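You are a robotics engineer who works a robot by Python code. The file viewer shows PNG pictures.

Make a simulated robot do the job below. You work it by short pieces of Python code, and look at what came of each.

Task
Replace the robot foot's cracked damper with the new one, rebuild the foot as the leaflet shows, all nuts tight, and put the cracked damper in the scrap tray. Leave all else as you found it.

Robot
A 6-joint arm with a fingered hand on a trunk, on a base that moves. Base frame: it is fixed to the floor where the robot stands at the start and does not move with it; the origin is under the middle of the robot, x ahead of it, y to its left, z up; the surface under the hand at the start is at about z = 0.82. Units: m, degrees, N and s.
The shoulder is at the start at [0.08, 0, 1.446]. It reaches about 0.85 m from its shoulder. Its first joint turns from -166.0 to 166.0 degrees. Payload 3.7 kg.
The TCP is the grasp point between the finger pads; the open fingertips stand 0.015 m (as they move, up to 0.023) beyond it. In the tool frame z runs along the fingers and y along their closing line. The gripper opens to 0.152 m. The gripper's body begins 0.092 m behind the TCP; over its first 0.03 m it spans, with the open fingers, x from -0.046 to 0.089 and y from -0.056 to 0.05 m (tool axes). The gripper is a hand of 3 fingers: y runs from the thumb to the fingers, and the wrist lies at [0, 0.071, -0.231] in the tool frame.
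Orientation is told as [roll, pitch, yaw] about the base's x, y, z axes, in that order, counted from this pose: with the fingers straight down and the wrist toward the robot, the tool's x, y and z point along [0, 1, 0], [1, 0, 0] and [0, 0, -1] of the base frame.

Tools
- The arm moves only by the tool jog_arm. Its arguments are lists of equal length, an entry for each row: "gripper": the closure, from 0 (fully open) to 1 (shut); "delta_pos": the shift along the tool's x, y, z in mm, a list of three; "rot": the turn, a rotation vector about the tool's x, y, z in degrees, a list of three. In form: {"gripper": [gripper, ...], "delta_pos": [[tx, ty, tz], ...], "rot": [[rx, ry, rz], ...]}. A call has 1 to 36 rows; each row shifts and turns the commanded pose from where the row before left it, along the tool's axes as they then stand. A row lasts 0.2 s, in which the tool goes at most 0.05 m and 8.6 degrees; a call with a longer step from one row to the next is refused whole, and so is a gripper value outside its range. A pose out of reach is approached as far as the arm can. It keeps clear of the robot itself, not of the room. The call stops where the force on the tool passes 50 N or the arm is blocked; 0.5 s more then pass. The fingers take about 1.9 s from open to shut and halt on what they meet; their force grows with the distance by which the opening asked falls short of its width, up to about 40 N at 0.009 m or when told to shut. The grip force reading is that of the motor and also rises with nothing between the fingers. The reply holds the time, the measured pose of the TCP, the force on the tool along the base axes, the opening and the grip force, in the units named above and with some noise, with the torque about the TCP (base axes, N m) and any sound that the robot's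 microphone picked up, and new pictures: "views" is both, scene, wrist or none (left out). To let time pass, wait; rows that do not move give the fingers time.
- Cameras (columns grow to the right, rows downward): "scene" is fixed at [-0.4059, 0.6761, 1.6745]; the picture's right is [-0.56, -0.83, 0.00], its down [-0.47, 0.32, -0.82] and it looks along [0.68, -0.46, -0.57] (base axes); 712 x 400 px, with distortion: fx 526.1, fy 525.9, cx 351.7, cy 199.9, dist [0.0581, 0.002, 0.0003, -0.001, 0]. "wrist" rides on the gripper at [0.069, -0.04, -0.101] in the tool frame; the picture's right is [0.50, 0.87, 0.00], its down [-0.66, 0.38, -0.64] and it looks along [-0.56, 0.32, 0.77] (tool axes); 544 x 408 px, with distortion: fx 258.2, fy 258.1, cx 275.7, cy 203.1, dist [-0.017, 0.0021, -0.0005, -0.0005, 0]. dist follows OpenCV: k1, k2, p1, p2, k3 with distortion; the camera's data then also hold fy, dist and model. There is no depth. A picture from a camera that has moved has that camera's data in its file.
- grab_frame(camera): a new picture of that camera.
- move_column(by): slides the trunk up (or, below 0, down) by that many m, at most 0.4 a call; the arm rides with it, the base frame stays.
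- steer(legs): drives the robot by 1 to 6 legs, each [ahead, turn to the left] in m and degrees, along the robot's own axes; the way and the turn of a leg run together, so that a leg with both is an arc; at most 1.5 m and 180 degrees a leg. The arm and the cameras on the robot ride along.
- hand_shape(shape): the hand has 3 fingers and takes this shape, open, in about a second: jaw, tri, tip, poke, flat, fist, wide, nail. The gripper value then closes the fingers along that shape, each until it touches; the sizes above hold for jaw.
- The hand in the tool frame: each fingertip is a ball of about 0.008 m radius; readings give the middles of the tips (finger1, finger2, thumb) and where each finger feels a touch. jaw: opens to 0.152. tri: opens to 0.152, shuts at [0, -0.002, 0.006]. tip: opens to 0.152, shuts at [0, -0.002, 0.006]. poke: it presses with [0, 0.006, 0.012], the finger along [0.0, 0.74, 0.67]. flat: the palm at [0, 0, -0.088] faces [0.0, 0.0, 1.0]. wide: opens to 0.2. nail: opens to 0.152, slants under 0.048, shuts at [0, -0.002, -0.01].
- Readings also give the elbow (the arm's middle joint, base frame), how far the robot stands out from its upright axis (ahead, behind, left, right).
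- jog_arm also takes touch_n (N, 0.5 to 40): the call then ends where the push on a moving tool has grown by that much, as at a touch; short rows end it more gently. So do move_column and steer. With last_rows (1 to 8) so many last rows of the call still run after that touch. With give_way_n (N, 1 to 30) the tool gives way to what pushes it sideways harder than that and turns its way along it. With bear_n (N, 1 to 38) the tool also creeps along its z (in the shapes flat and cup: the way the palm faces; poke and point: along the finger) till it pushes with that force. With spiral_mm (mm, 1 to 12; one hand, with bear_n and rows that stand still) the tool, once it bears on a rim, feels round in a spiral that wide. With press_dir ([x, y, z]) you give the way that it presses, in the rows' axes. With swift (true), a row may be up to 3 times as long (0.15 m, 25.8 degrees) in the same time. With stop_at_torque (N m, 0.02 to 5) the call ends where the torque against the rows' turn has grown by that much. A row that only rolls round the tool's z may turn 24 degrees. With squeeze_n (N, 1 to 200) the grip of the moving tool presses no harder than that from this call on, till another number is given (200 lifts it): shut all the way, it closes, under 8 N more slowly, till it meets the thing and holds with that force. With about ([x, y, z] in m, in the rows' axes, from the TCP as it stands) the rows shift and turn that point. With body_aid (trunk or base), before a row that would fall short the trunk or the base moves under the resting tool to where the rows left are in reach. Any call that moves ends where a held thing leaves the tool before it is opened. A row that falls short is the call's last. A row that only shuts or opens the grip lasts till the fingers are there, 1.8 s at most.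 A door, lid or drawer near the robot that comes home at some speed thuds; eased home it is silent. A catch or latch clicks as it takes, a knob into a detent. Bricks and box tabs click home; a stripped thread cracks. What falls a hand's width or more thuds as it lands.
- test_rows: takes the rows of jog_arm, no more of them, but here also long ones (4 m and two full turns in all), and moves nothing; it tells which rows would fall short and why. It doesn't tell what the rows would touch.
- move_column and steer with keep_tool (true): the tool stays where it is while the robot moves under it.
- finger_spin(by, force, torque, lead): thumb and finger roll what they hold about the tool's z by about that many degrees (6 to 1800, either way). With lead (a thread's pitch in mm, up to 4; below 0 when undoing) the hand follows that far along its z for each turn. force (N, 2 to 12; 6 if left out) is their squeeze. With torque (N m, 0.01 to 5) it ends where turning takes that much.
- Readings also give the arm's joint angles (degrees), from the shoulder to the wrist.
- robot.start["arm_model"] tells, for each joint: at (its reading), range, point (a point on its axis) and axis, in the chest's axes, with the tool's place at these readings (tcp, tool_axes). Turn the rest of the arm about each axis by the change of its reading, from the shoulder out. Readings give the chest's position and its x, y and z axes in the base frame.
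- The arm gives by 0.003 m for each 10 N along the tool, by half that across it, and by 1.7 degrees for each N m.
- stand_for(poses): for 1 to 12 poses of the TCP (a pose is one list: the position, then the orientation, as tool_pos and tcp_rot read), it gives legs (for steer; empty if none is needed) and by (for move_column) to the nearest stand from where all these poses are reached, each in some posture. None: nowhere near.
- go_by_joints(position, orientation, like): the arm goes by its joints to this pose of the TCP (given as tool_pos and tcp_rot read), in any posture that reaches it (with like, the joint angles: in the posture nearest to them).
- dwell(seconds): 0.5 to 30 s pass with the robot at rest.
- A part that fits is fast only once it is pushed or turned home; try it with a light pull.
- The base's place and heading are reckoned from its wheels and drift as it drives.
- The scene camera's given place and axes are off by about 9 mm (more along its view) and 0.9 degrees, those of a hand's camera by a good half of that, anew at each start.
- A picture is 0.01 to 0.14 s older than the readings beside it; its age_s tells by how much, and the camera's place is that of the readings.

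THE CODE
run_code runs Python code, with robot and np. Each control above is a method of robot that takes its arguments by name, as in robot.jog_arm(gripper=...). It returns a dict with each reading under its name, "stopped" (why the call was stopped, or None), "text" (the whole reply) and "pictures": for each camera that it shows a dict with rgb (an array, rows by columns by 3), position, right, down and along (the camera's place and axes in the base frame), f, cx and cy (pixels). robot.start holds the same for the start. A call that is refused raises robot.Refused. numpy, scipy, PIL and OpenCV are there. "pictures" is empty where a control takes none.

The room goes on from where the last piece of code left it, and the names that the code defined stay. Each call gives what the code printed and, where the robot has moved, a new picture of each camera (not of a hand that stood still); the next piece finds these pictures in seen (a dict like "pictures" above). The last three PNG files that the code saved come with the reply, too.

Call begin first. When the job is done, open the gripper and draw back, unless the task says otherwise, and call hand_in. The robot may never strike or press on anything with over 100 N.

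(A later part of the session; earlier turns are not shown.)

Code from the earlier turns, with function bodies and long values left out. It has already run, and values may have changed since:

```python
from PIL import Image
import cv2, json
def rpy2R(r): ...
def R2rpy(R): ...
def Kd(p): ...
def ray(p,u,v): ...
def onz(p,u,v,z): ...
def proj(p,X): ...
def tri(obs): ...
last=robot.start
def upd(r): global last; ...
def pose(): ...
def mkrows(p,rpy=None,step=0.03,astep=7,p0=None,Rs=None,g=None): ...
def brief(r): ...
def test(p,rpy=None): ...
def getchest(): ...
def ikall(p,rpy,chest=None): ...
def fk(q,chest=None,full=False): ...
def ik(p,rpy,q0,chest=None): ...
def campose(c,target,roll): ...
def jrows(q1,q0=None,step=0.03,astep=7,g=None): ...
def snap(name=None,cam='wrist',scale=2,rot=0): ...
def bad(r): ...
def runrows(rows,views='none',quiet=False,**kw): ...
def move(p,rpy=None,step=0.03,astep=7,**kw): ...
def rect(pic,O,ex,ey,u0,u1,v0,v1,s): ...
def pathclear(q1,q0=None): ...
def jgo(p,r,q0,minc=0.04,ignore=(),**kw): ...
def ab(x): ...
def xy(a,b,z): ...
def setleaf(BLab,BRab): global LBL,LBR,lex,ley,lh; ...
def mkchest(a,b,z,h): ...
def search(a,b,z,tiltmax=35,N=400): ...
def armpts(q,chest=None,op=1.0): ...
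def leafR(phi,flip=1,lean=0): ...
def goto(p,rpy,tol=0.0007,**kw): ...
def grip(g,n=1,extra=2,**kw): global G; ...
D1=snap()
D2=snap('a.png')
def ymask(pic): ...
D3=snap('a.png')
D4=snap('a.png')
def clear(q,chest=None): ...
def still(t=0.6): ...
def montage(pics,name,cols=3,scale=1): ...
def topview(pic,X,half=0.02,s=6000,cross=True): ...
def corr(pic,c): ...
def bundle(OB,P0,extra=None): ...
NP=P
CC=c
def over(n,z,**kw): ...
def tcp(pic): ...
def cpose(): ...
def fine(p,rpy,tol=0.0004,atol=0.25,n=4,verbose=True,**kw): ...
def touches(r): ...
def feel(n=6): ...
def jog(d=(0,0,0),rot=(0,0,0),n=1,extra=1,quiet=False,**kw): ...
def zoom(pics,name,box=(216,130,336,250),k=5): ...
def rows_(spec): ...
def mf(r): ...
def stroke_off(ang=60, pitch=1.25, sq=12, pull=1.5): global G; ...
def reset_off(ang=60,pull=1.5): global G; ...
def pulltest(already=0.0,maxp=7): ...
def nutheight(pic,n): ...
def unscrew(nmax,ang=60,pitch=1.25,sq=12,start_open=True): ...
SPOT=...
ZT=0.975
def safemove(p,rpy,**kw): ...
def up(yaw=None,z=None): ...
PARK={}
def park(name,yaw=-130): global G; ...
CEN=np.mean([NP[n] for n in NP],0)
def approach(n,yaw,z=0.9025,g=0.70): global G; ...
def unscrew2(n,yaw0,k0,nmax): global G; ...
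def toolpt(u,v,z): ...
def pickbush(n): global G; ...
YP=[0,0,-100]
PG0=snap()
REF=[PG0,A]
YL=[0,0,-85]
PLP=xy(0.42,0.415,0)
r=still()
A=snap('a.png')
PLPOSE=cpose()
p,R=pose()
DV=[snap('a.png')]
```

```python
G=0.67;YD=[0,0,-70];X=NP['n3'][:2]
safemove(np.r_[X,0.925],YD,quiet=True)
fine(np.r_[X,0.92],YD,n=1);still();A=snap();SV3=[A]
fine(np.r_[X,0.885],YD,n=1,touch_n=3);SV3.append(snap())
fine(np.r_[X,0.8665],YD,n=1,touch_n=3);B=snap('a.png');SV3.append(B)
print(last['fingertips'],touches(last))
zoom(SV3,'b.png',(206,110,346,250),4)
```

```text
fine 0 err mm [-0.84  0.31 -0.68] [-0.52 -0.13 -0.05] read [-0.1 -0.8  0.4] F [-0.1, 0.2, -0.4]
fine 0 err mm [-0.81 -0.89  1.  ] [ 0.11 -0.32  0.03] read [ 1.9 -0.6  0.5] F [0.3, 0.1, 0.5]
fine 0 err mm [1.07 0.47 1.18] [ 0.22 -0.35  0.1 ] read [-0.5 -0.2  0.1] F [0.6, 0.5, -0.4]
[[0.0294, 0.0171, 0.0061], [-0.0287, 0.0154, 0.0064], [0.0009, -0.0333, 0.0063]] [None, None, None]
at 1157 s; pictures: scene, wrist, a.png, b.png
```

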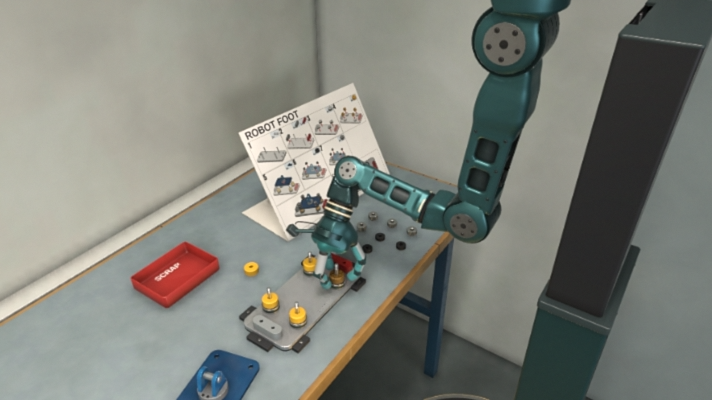

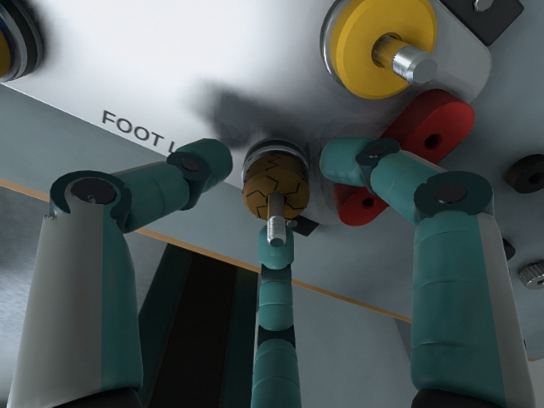

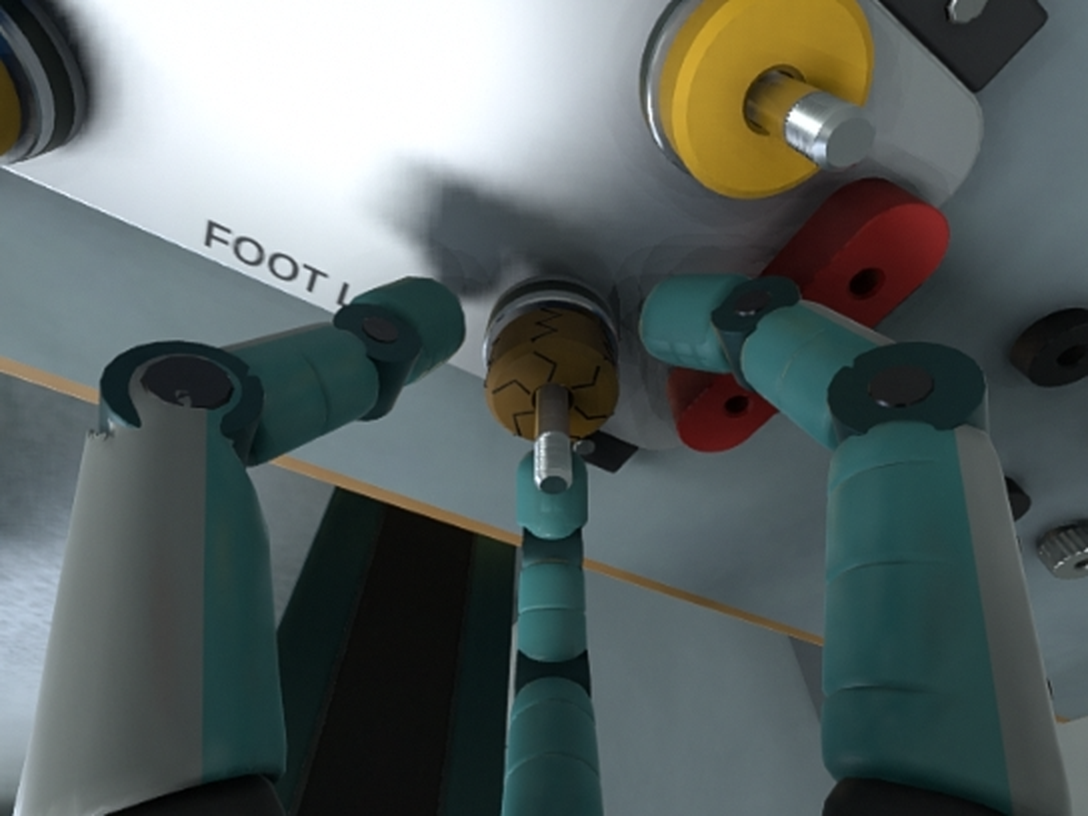

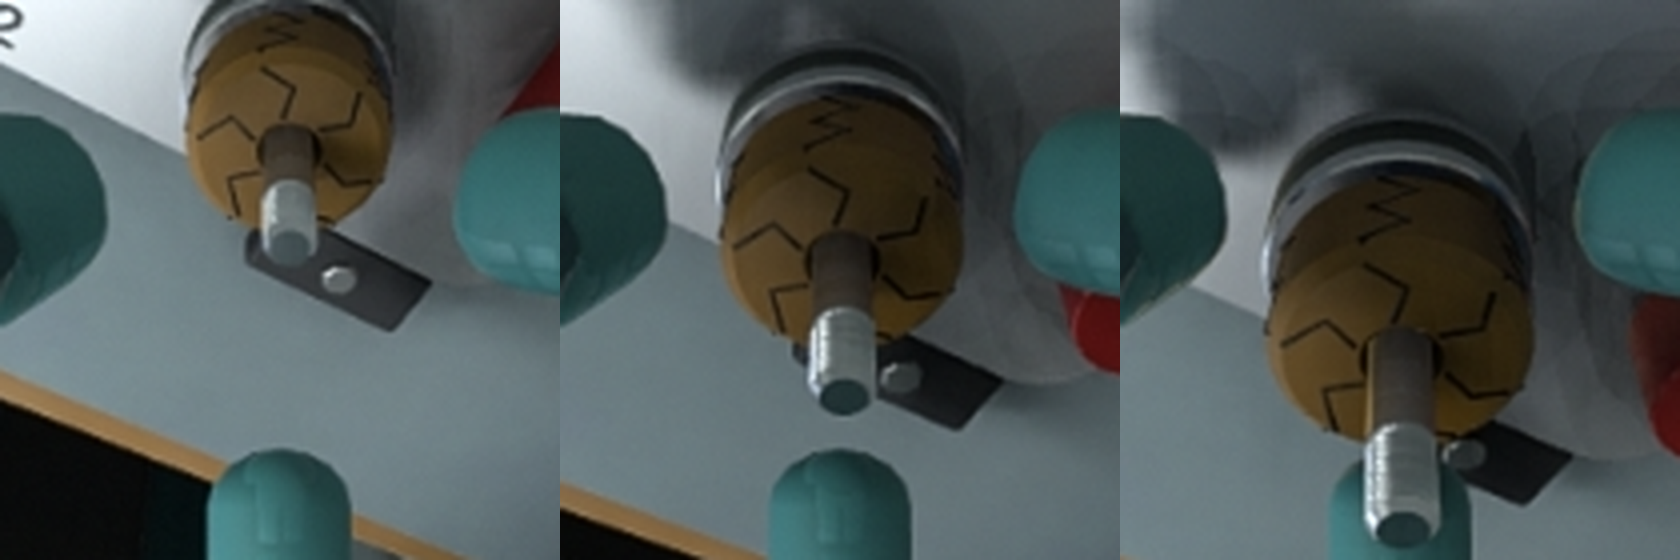

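```python
print(tri([(corr(SV3[0],CC),206+290/4-.4,110+246/4-.4),(corr(SV3[1],CC),206+(846-560)/4-.4,110+396/4-.4),(corr(SV3[2],CC),206+(1403-1120)/4-.4,110+527/4-.4),(corr(DV[0],CC),741/2-.25,346/2-.25),(corr(DV[1],CC),594/2-.25,335/2-.25)]))
grip(1.0,1,4,squeeze_n=8);feel(2);DREF=[snap()]
for d in (20,8,8,8,8):
    r=jog((0,0,-d),n=d//2,extra=3,quiet=True,touch_n=5);print(r['tool_pos'],mf(r));DREF.append(snap())
    if bad(r): break
zoom(DREF,'b.png',(206,110,346,250),4)
```

```text
(array([0.3478, 0.1954, 0.8955]), [array([ 0.1, -0.6]), array([-0.3, -0.4]), array([-0.5, -0.6]), array([0.9, 0.5]), array([-0.1,  0.3])])
t 1159.5 pos [0.3487, 0.1971, 0.8677] rot [0.2, -0.3, -69.9] F [-0.5, -0.2, 0.6] T [-0.01, -0.02, 0.02] w 0.0325 gf 5.3 J [-3.3, -1.9, 0.0, 101.5, 39.9, -95.0, 98.6] stop None
   >> mean force: [-0.2, -0.24, 0.17]
   >> touch: [[0.0139, 0.0097, 0.0056], [-0.0164, 0.0093, 0.0063], [-0.0018, -0.0158, 0.0051]]
   >> joints allow a turn about the tool's z of: [60.0, -30.0]
tips [[19.7, 11.2, 5.4], [-21.6, 12.1, 5.9], [0.0, -23.5, 5.0]] centre [-1.2   0.12] r 23.65 F [-0.36 -0.42 -0.26] T [-0.01   0.015 -0.03 ]
touch [[13.2, 9.0, 5.2], [-16.1, 9.6, 6.0], [-1.8, -15.9, 4.8]]
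[0.3495, 0.1976, 0.8864] [-1.31 -2.28 -0.55]
[0.351, 0.1979, 0.895] [-0.37 -0.15 -0.27]
[0.3505, 0.1981, 0.9023] [-0.02 -0.68  0.07]
[0.3487, 0.1983, 0.9105] [ 0.08 -0.38 -0.21]
[0.3501, 0.1983, 0.918] [-0.24  0.13 -0.37]
at 1171 s; pictures: scene, wrist, b.png
```

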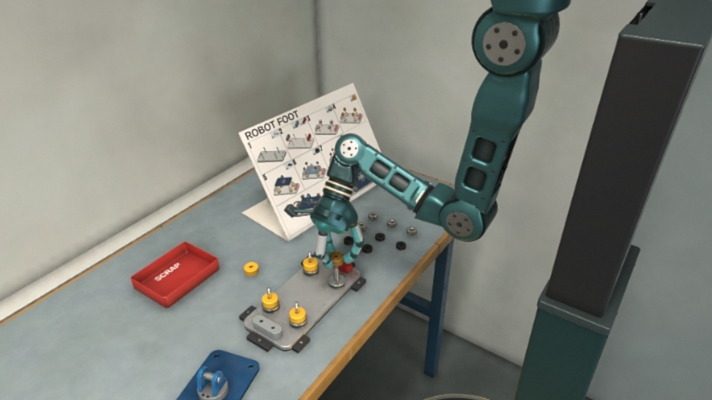

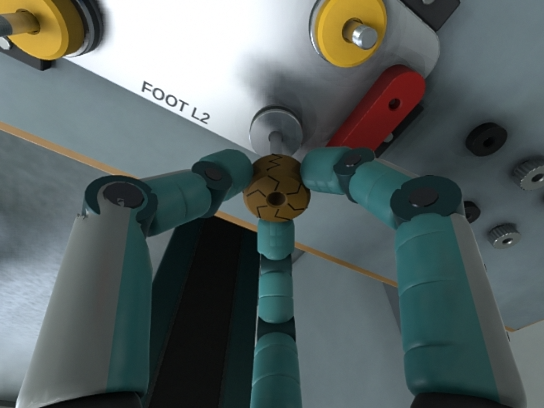

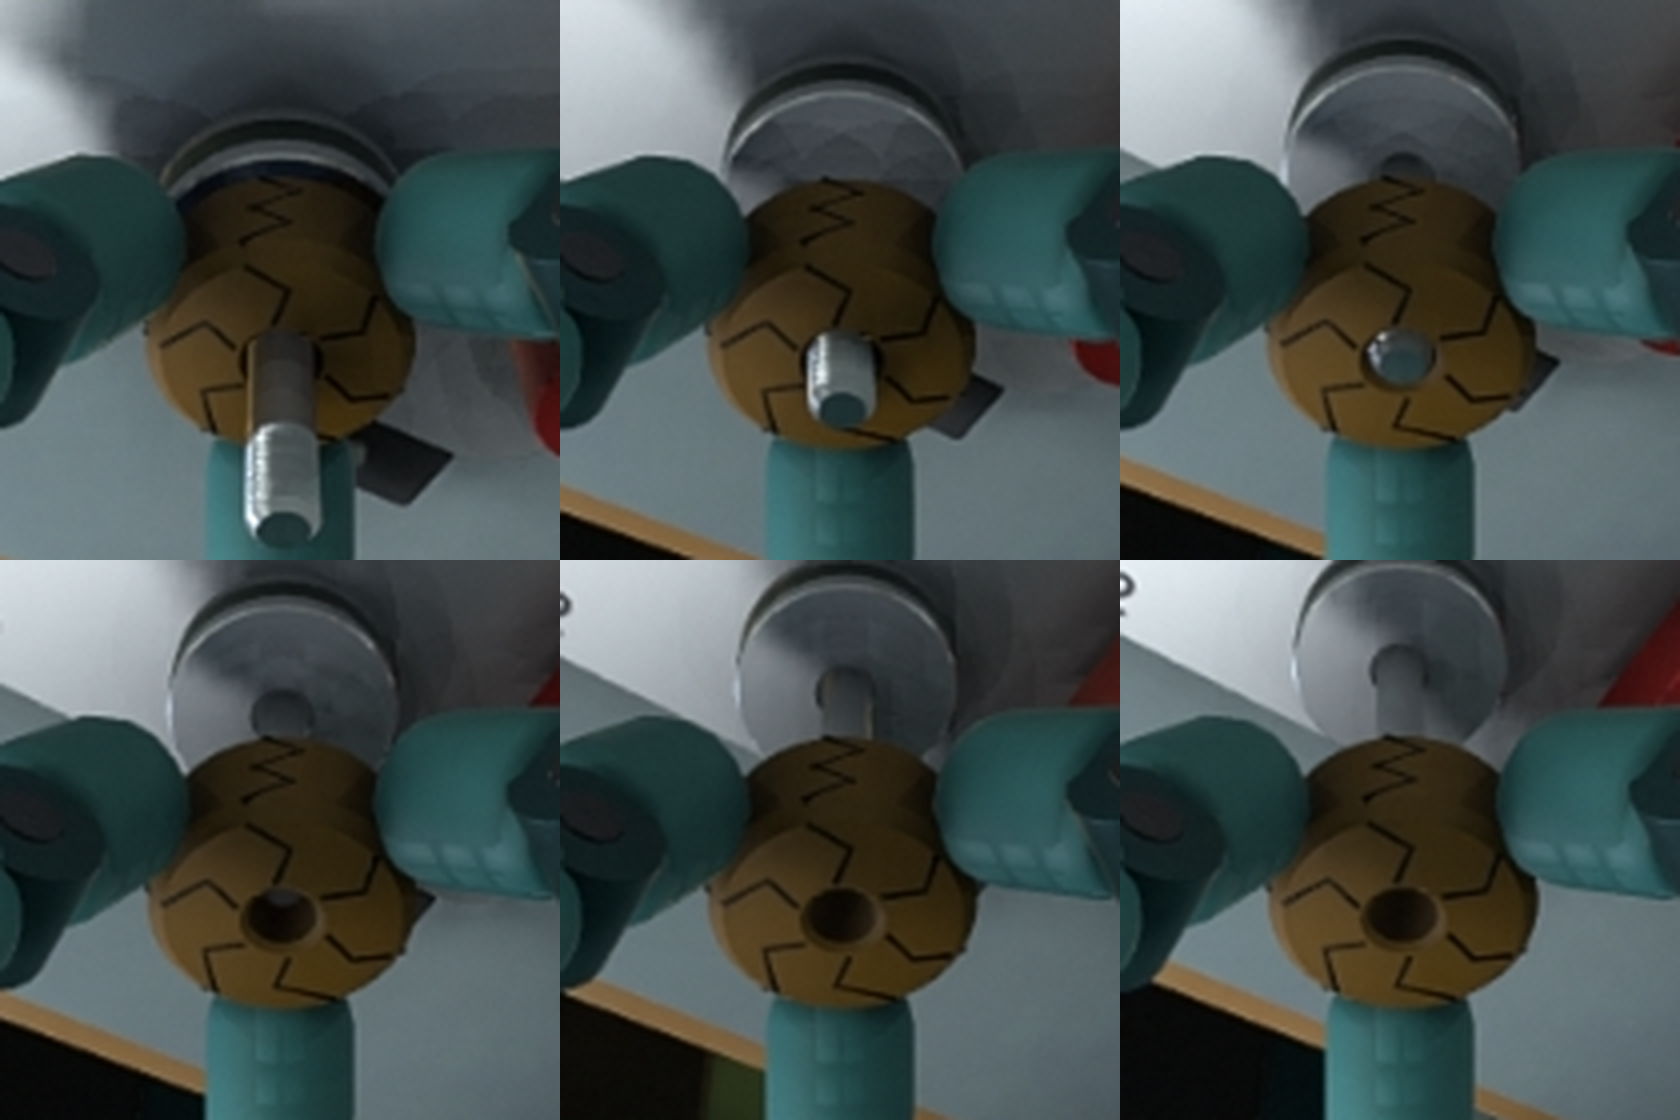

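```python
jog((0,0,-12),n=2,quiet=True);up(-105)
SPOT['old']=(0.40,-0.28)
def park(name,yaw=-130,g=0.72):
    a,b=SPOT[name]
    safemove(xy(a,b,ZT),[0,0,yaw],quiet=True)
    safemove(xy(a,b,0.848),[0,0,yaw],quiet=True);still(0.5)
    r=move(xy(a,b,0.832),[0,0,yaw],step=0.0015,touch_n=2.5,quiet=True);print('down',r['tool_pos'],r['force'],touches(r))
    pic0=snap()
    grip(g,2,1)
    p,R=pose();move(p+[0,0,0.045],[0,0,yaw],step=0.012,quiet=True);still(0.5)
    pic=snap();PARK[name]=(p,pic0,pic);return pic
A=park('old',-135,0.66);up()
ND=xy(0.595,0.13,0.838)
for dz in (0,-0.03,-0.05):
  cp,cR=getchest();ch=(cp+[0,0,dz],cR)
  for y in (-120,-100):
    q,e=ik(ND,[0,0,y],last['joint angles'],ch);print(dz,y,np.round(q),e<1e-3,clear(q,ch))
zoom([A],'b.png',(206,90,346,230),4)
```

```text
t 1180.8 pos [0.4729, -0.123, 0.8386] rot [-0.1, 0.2, -134.9] F [1.1, 0.2, 0.7] T [-0.01, 0.0, -0.02] w 0.0315 gf 8.5 J [51.5, 12.4, 0.0, 77.3, 39.4, -81.1, 100.4] stop stopped in row 9: the force on the tool changed by as much as was asked; the commanded pose now lies on the row's line, as far along as the tool got
   >> touch: [[0.0149, 0.0089, 0.0057], [-0.0156, 0.0099, 0.006], [0.0, -0.0159, 0.005]]
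   >> joints allow a turn about the tool's z of: [60.0, -90.0]
   >> stopped in row 9: the force on the tool changed by as much as was asked; the commanded pose now lies on the row's line, as far along as the tool got
down [0.4729, -0.123, 0.8386] [1.1, 0.2, 0.7] [[0.0149, 0.0089, 0.0057], [-0.0156, 0.0099, 0.006], [0.0, -0.0159, 0.005]]
t 1182.4 pos [0.4729, -0.123, 0.8381] rot [-0.1, 0.2, -134.9] F [-0.5, -0.1, 0.9] T [-0.01, 0.01, 0.0] w 0.0509 gf 0.0 J [51.5, 12.4, 0.0, 77.2, 39.4, -81.0, 100.3] stop None
   >> mean force: [0.1, 0.15, 0.88]
   >> joints allow a turn about the tool's z of: [60.0, -90.0]
0 -120 [-14.  28.   0.  52.  23. -45. 143.] True {'leaf': 0.063, 'wall': 0.28, 'table': 0.002, 'foot': 0.03}
0 -100 [-12.  32.   0.  44.  36. -54. 116.] True {'leaf': 0.065, 'wall': 0.275, 'table': 0.002, 'foot': 0.027}
-0.03 -120 [-14.  27.   0.  61.  20. -53. 147.] True {'leaf': 0.063, 'wall': 0.28, 'table': 0.002, 'foot': 0.03}
-0.03 -100 [-12.  30.   0.  55.  33. -61. 122.] True {'leaf': 0.065, 'wall': 0.275, 'table': 0.002, 'foot': 0.027}
-0.05 -120 [-14.  26.   0.  67.  19. -57. 149.] True {'leaf': 0.063, 'wall': 0.28, 'table': 0.002, 'foot': 0.03}
-0.05 -100 [-12.  29.   0.  61.  32. -65. 125.] True {'leaf': 0.065, 'wall': 0.275, 'table': 0.002, 'foot': 0.027}
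at 1185 s; pictures: scene, wrist, b.png
```

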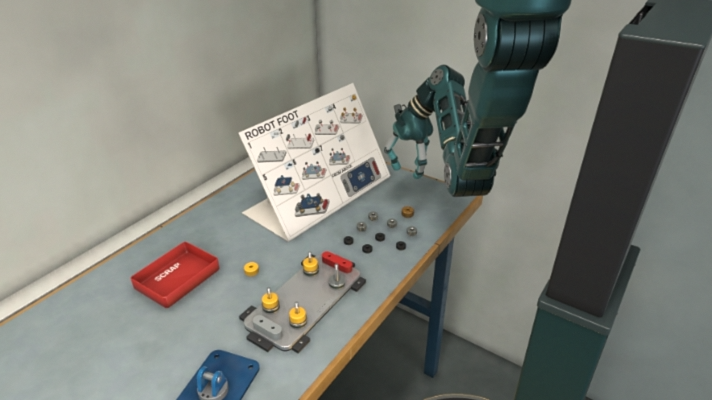

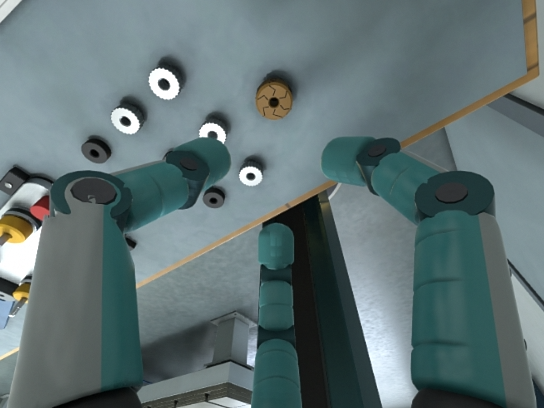

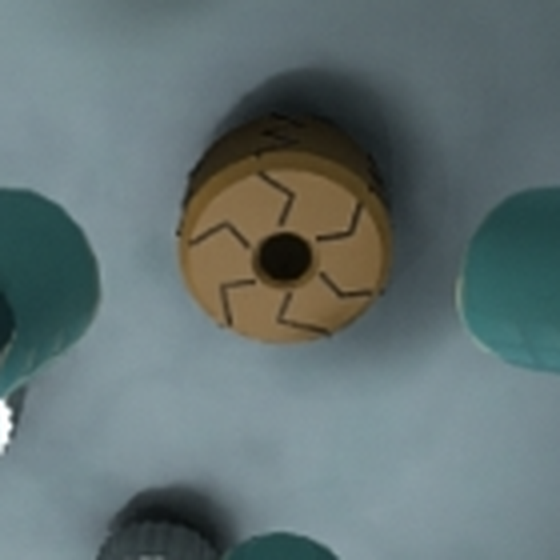

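```python
from scipy.ndimage import map_coordinates, gaussian_filter
def findring(pic,X,radii,search=0.005,s=10000,half=0.025,draw=True,arcs=None):
    im=topview(pic,X,half,s,cross=False);g=gaussian_filter(im.astype(float),(1.5,1.5,0))
    gy,gx=np.gradient(g,axis=(0,1));c=im.shape[0]/2
    th=np.linspace(0,2*np.pi,72,endpoint=False);cs,sn=np.cos(th),np.sin(th)
    def score(dx,dy):
        tot=0
        for r in radii:
            xs=c+dx[...,None]+r*s*cs;ys=c+dy[...,None]+r*s*sn
            v=sum((map_coordinates(gx[...,k],[ys,xs],order=1)*cs+map_coordinates(gy[...,k],[ys,xs],order=1)*sn)**2 for k in range(3))**.25
            tot=tot+v.mean(-1)
        return tot
    k=np.arange(-search*s,search*s+1,2.);dx,dy=np.meshgrid(k,k);S=score(dx,dy);i=np.unravel_index(S.argmax(),S.shape)
    k=np.arange(-2,2.1,.5);d2,e2=np.meshgrid(k+dx[i],k+dy[i]);S=score(d2,e2);i=np.unravel_index(S.argmax(),S.shape);bx,by=d2[i],e2[i]
    im=im.copy()
    for r in radii:
        for a in th[::2]: cv2.circle(im,(int(round(c+bx+r*s*np.cos(a))),int(round(c+by+r*s*np.sin(a)))),1,(255,0,0),-1)
    return np.array(X)+[bx/s,-by/s,0],im
G=0.62;YW=[0,0,-115]
safemove(xy(0.45,-0.05,ZT),[0,0,-120],quiet=True)
safemove(xy(0.55,0.13,ZT),YW,quiet=True)
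safemove(xy(0.595,0.13,0.94),YW,quiet=True)
safemove(xy(0.595,0.13,0.875),YW,quiet=True);still();A=snap()
X,im=findring(corr(A,CC),xy(0.595,0.13,0.840),(0.0052,0.015),0.008);print(X,ab(X));Image.fromarray(im).save('b.png')
```

```text
[0.5167 0.3305 0.84  ] [0.5993 0.1307 0.84  ]
at 1191 s; pictures: scene, wrist, b.png
```

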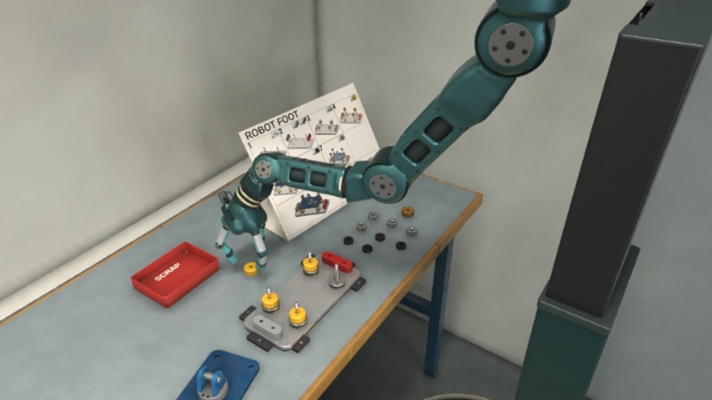

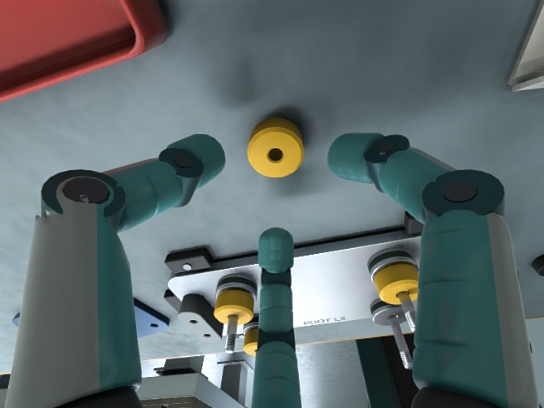

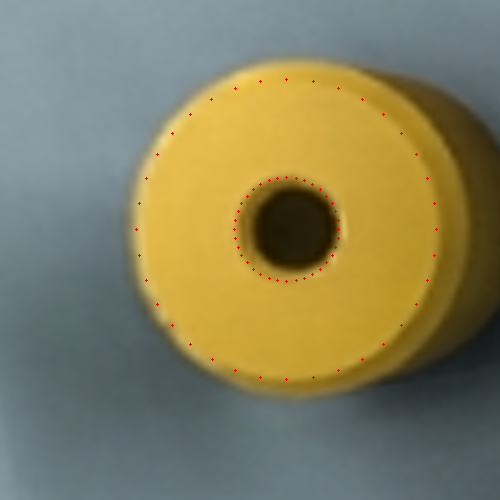

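```python
fine(np.r_[X[:2],0.848],YW,n=1)
fine(np.r_[X[:2],0.8385],YW,n=1,touch_n=3);A=snap()
grip(0.72,1,0);grip(1.0,1,4,squeeze_n=10);feel(2);B=snap();zg=tcp(B)[0][2];print('grip z',zg,last['tool_pos'])
jog((0,0,-30),n=4,quiet=True);up(z=0.95)
safemove(np.r_[NP['n3'][:2],0.95],[0,0,-90],quiet=True)
safemove(np.r_[NP['n3'][:2],0.93],YD,quiet=True)
fine(np.r_[NP['n3'][:2],0.921],YD,n=2);C=snap('a.png')
zoom([A,B,C,DREF[-1]],'b.png',(206,100,346,240),4)
```

```text
fine 0 err mm [-0.72 -2.58  1.98] [-0.09  0.04 -0.4 ] read [ 1.  -0.7 -0.9] F [-0.1, 0.8, 0.0]
fine 0 err mm [ 0.45 -0.98 -1.08] [0.04 0.06 0.13] read [-0.2  0.8 -1.5] F [0.8, -0.2, -0.1]
t 1194.0 pos [0.5169, 0.3303, 0.8358] rot [0.0, 0.1, -114.9] F [0.6, -0.2, 0.3] T [0.02, 0.04, -0.02] w 0.042 gf 0.0 J [-13.2, 30.4, 0.0, 47.8, 28.0, -46.1, 134.5] stop None
   >> mean force: [0.06, -0.22, -0.02]
   >> joints allow a turn about the tool's z of: [20.0, -30.0]
t 1195.6 pos [0.5168, 0.3303, 0.8358] rot [0.0, 0.1, -114.9] F [0.4, -0.8, 0.3] T [-0.02, -0.01, 0.0] w 0.0303 gf 10.0 J [-13.2, 30.4, 0.0, 47.8, 28.0, -46.1, 134.5] stop None
   >> mean force: [0.03, -0.16, 0.09]
   >> touch: [[0.0161, 0.008, 0.0041], [-0.014, 0.0087, 0.0059], [-0.0007, -0.0164, 0.0054]]
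   >> joints allow a turn about the tool's z of: [20.0, -30.0]
tips [[20.4, 12.0, 5.2], [-19.3, 10.5, 5.5], [0.0, -21.6, 6.1]] centre [0.94 0.82] r 22.44 F [ 0.16 -0.15 -0.22] T [-0.02 -0.01  0.  ]
touch [[15.6, 8.0, 5.0], [-13.9, 8.4, 5.7], [-0.5, -16.0, 5.2]]
grip z 0.8374243676823928 [0.5169, 0.3303, 0.8358]
t 1201.2 pos [0.3483, 0.1955, 0.9521] rot [0.2, -0.1, -89.8] F [-0.3, -0.4, 0.7] T [-0.01, 0.01, -0.02] w 0.0127 gf 0.1 J [-4.2, -3.4, 0.0, 121.8, 36.3, -97.5, 125.8] stop stopped in row 7: the held thing left the tool; the commanded pose is now the measured one
   >> joints allow a turn about the tool's z of: [40.0, -30.0]
   >> stopped in row 7: the held thing left the tool; the commanded pose is now the measured one
fine 1 err mm [ 2.08  1.47 -0.9 ] [ 0.15 -0.26 -0.01] read [-0.7  0.1 -0.1] F [0.2, -0.2, 0.0]
at 1204 s; pictures: scene, wrist, a.png, b.png
```

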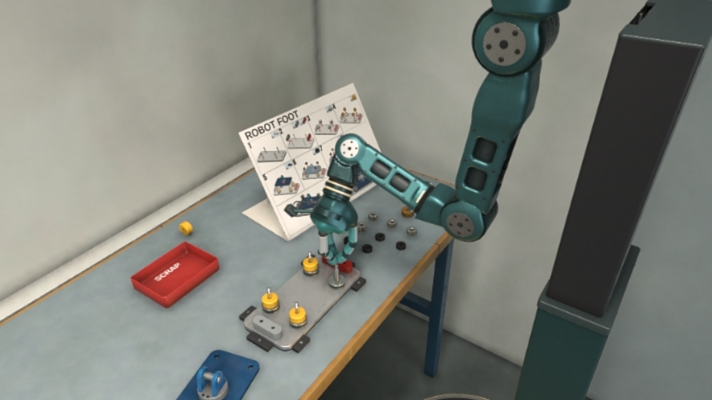

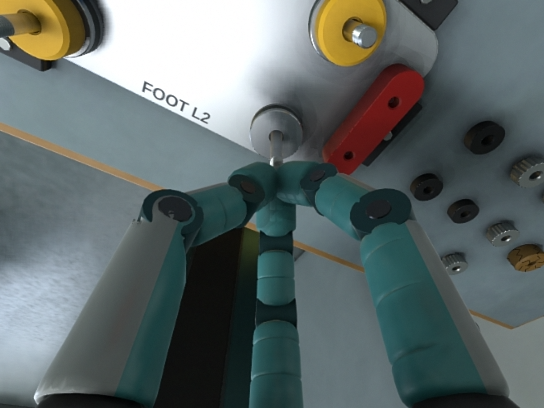

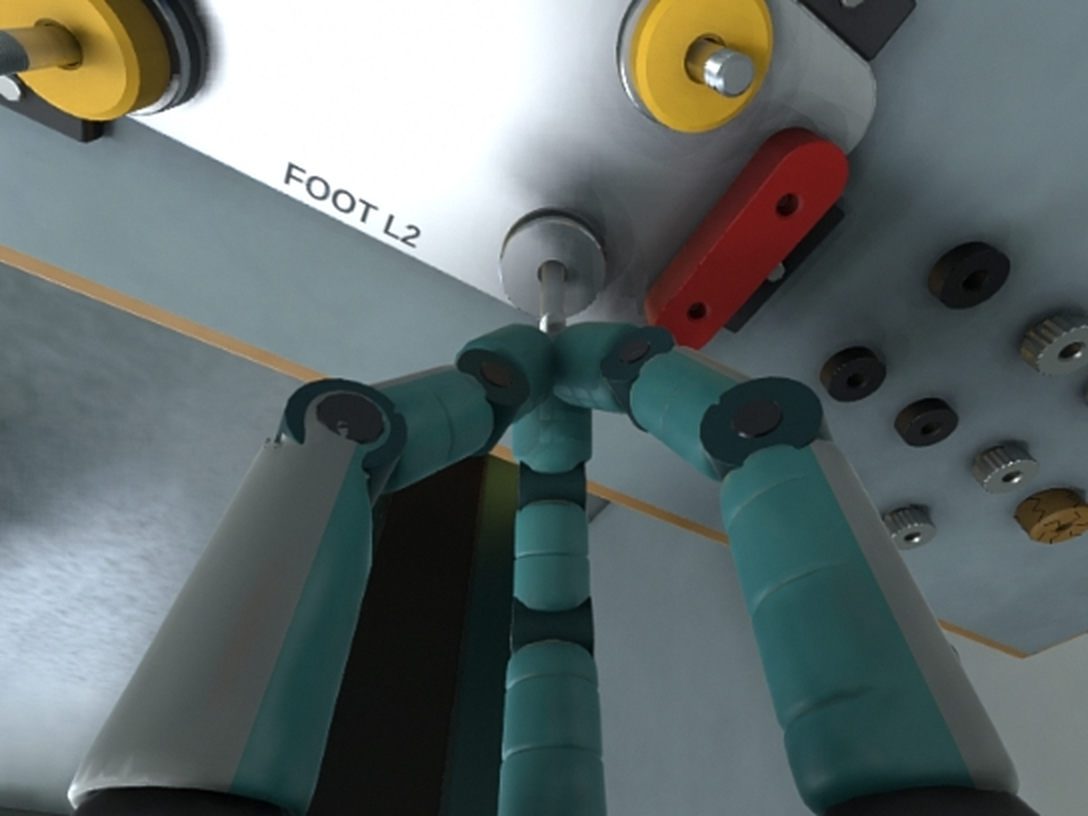

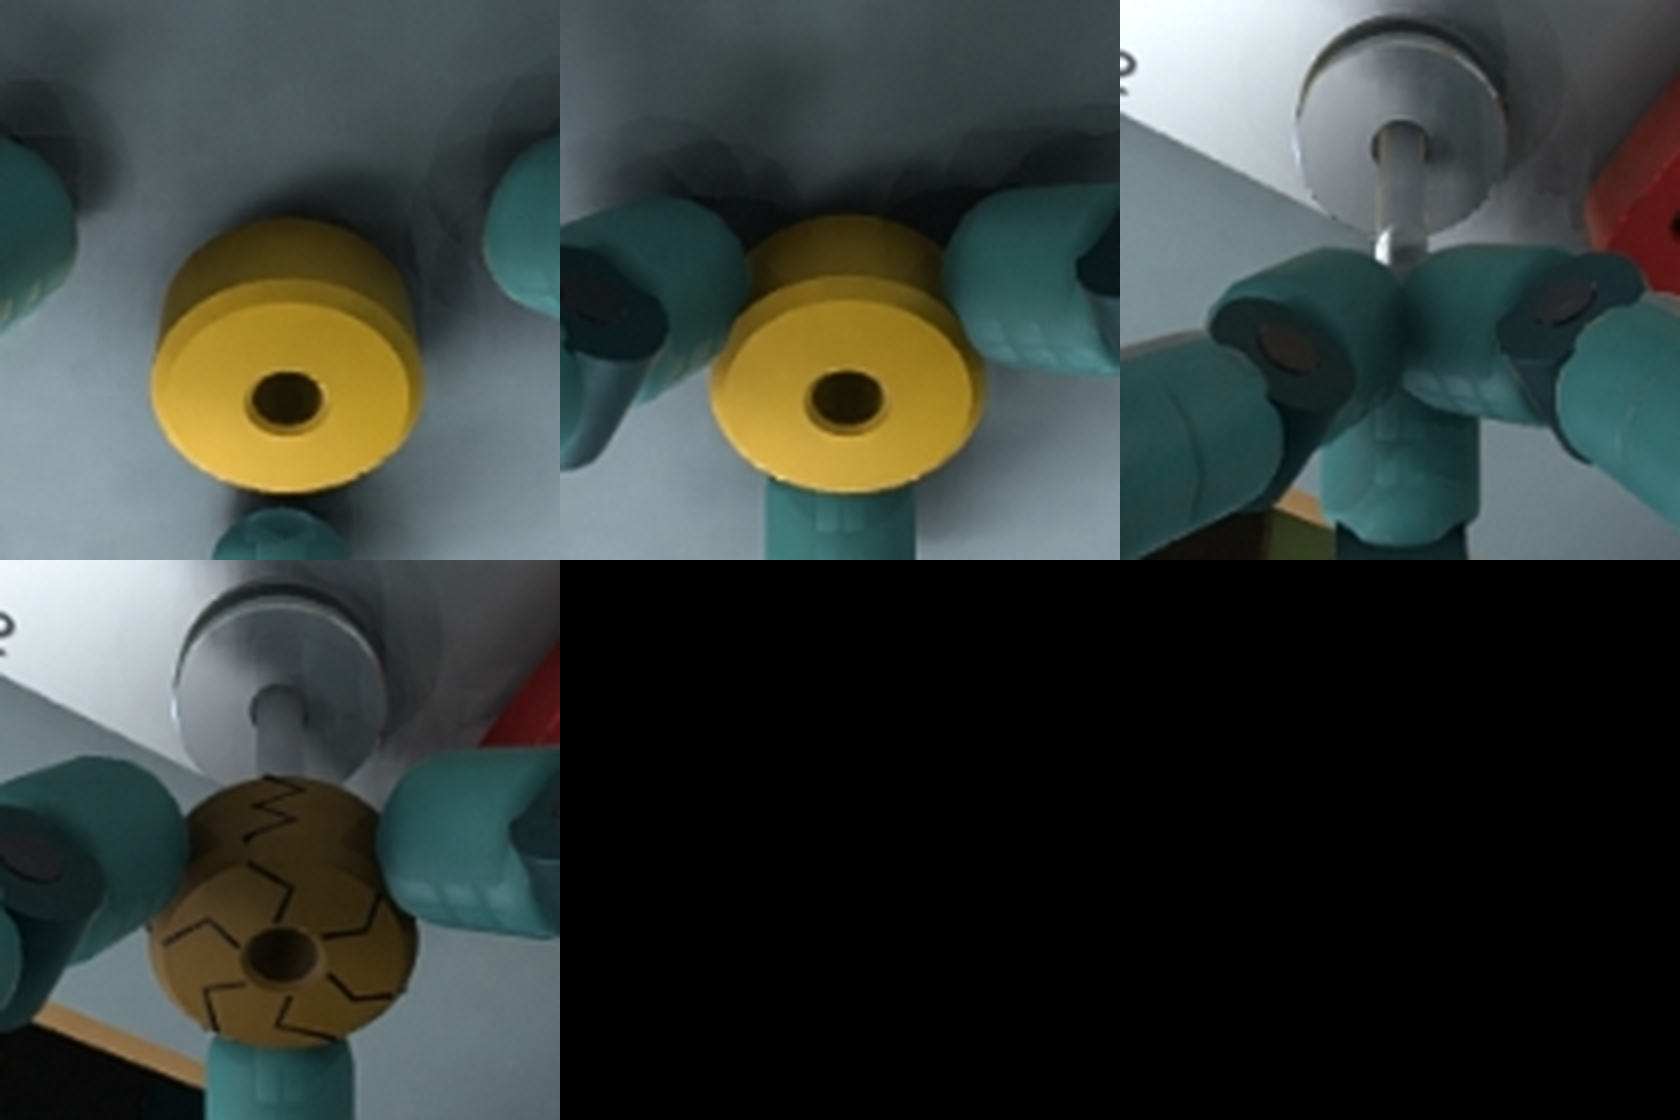

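```python
_rr=runrows
def runrows(rows,**kw):
    r=_rr(rows,**kw)
    if r['stopped'] and 'left the tool' in r['stopped']: raise RuntimeError('lost the held thing')
    return r
s8=snap(cam='scene');r=still(2);print(r['text'][-200:]);s9=snap(cam='scene')
zoom([s8,s9],'a.png',(130,190,250,310),7)
for z in (0.83,0.837): x=onz(s9,185.5,228,z);print(x,ab(x))
print(ab(onz(s9,175,206,.82)),ab(onz(s9,251,268,.83)))
```

```text
t x, y, heading: [0.0337, -0.0101, 20.1]
stands out: [0.463, 0.268, 0.304, 0.304]
chest position: [0.0341, -0.0101, 1.4318]
chest axes: [[0.9384, 0.3454, 0.0], [-0.3454, 0.9384, 0.0], [0.0, 0.0, 1.0]]
[0.7508 0.4194 0.83  ] [0.8497 0.1329 0.83  ]
[0.7412 0.4215 0.837 ] [0.8415 0.1382 0.837 ]
[0.9657 0.0751 0.82  ] [0.5997 0.1465 0.83  ]
at 1207 s; pictures: scene, wrist, a.png
```

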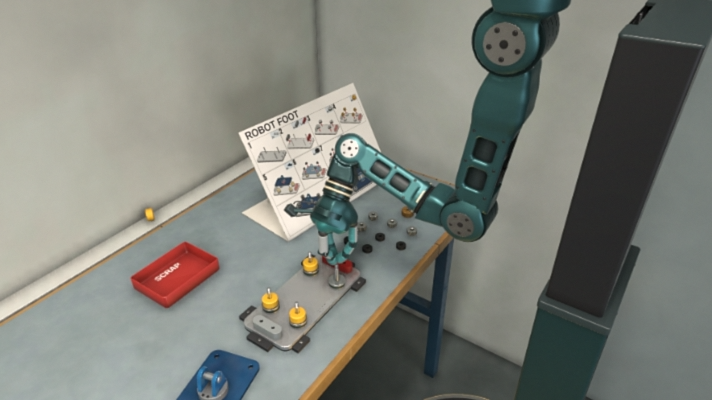

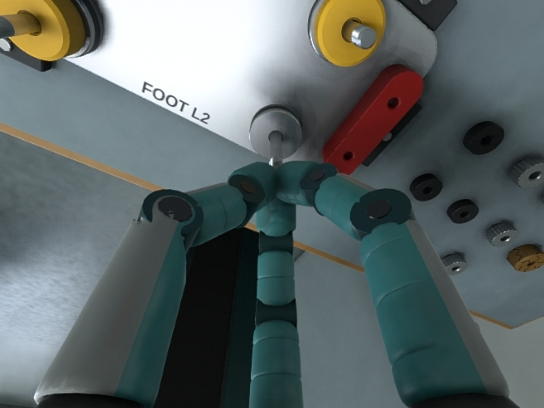

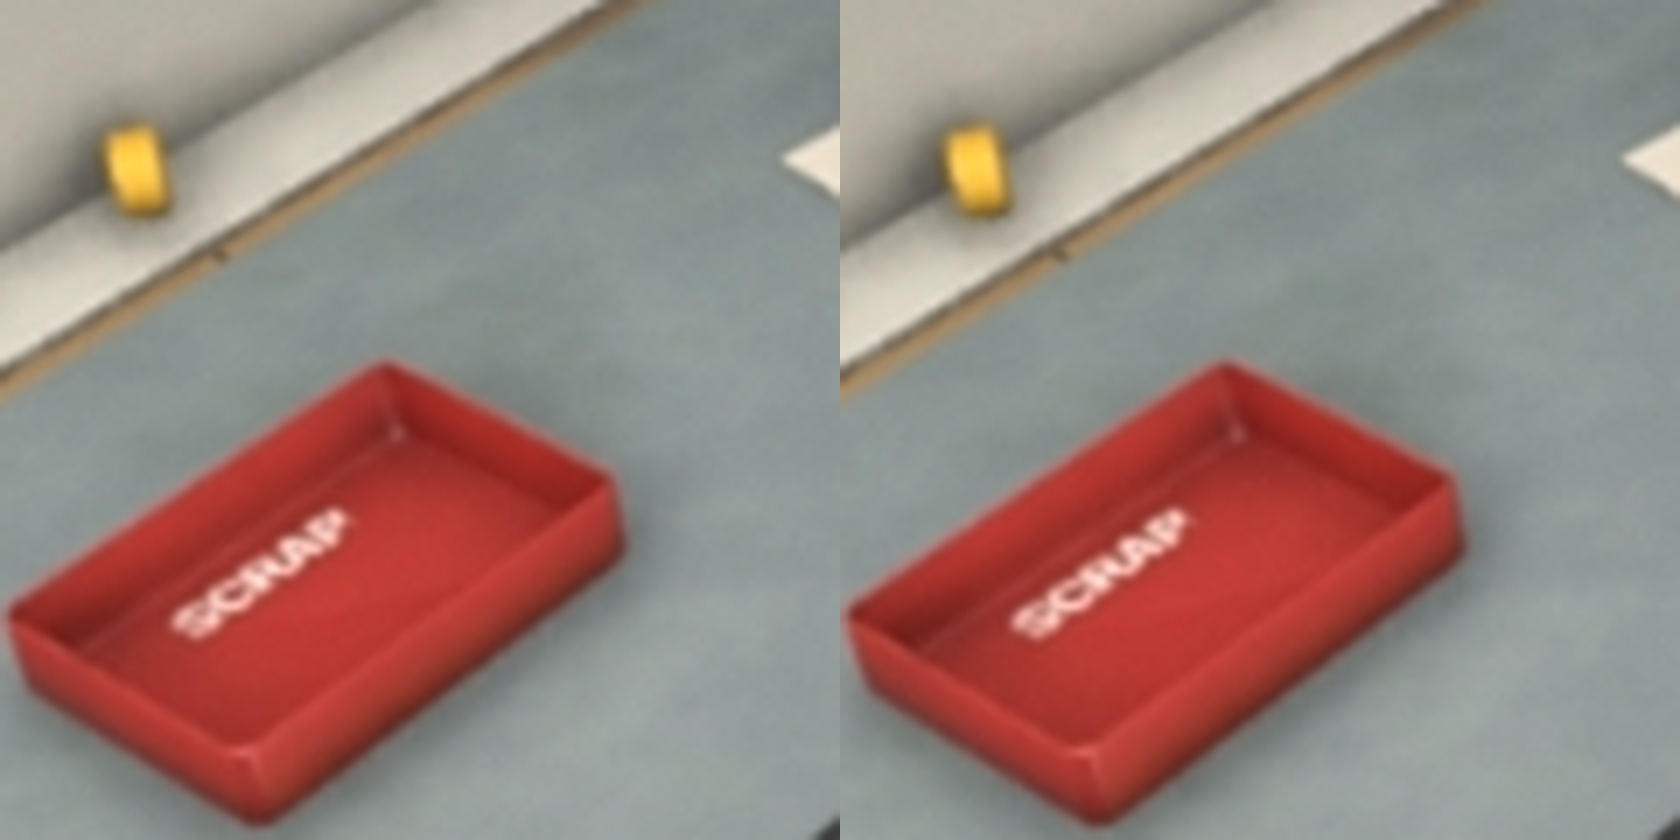

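```python
G=0.5;OP=0.6
up(-100,0.98)
safemove(xy(0.45,0.10,1.08),[0,0,-110])
for z in (0.80,0.82,0.837): x=onz(s9,149.7,214.3,z);print(x,ab(x))
# ledge edges from earlier wrist pictures
for n,pic,pts in (('D3',D3,((186,100),(165,100),(147,100),(68,100))),('D4',D4,((150,100),(123,100),(100,100),(27,100)))):
    for u,v in pts: print(n,u,[round(ab(onz(pic,u,v,z))[0],4) for z in (0.80,0.81,0.82,0.83)])
for u,v in ((186,20),(174,20),(162,20),(97,20)): print('D2',u,[round(ab(onz(D2,u,v,z))[0],4) for z in (0.80,0.81,0.82,0.83)])
for u,v in ((185,20),(175,20),(169,20),(130,20)): print('B',u,[round(ab(onz(D1,u,v,z))[0],4) for z in (0.80,0.81,0.82,0.83)])
montage([D1,D2,D3,D4],'a.png',2,1.5)
```

```text
t 1210.7 pos [0.3881, 0.2506, 1.0772] rot [-0.2, -0.3, -110.0] F [-0.6, -0.4, 0.5] T [0.02, 0.01, 0.03] w 0.0758 gf 0.0 J [-13.0, 15.9, 0.0, 129.4, 24.1, -110.0, 158.8] stop None
   >> joints allow a turn about the tool's z of: [20.0, -20.0]
[0.909  0.4704 0.8   ] [1.0159 0.1258 0.8   ]
[0.8789 0.4751 0.82  ] [0.9893 0.1406 0.82  ]
[0.8534 0.4791 0.837 ] [0.9667 0.1533 0.837 ]
D3 186 [np.float64(0.9207), np.float64(0.918), np.float64(0.9153), np.float64(0.9127)]
D3 165 [np.float64(0.9358), np.float64(0.9323), np.float64(0.9289), np.float64(0.9254)]
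D3 147 [np.float64(0.9488), np.float64(0.9446), np.float64(0.9405), np.float64(0.9364)]
D3 68 [np.float64(1.0061), np.float64(0.999), np.float64(0.9919), np.float64(0.9849)]
D4 150 [np.float64(0.925), np.float64(0.921), np.float64(0.9169), np.float64(0.9129)]
D4 123 [np.float64(0.9389), np.float64(0.9339), np.float64(0.9289), np.float64(0.9238)]
D4 100 [np.float64(0.9508), np.float64(0.9449), np.float64(0.939), np.float64(0.9331)]
D4 27 [np.float64(0.989), np.float64(0.9803), np.float64(0.9716), np.float64(0.963)]
D2 186 [np.float64(0.9208), np.float64(0.9182), np.float64(0.9156), np.float64(0.913)]
D2 174 [np.float64(0.9319), np.float64(0.929), np.float64(0.926), np.float64(0.9231)]
D2 162 [np.float64(0.9431), np.float64(0.9397), np.float64(0.9364), np.float64(0.9331)]
D2 97 [np.float64(1.0036), np.float64(0.9983), np.float64(0.9929), np.float64(0.9876)]
B 185 [np.float64(0.9746), np.float64(0.9721), np.float64(0.9696), np.float64(0.9671)]
B 175 [np.float64(0.99), np.float64(0.9872), np.float64(0.9843), np.float64(0.9815)]
B 169 [np.float64(0.9992), np.float64(0.9962), np.float64(0.9932), np.float64(0.9902)]
B 130 [np.float64(1.0592), np.float64(1.055), np.float64(1.0508), np.float64(1.0466)]
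at 1211 s; pictures: scene, wrist, a.png
```

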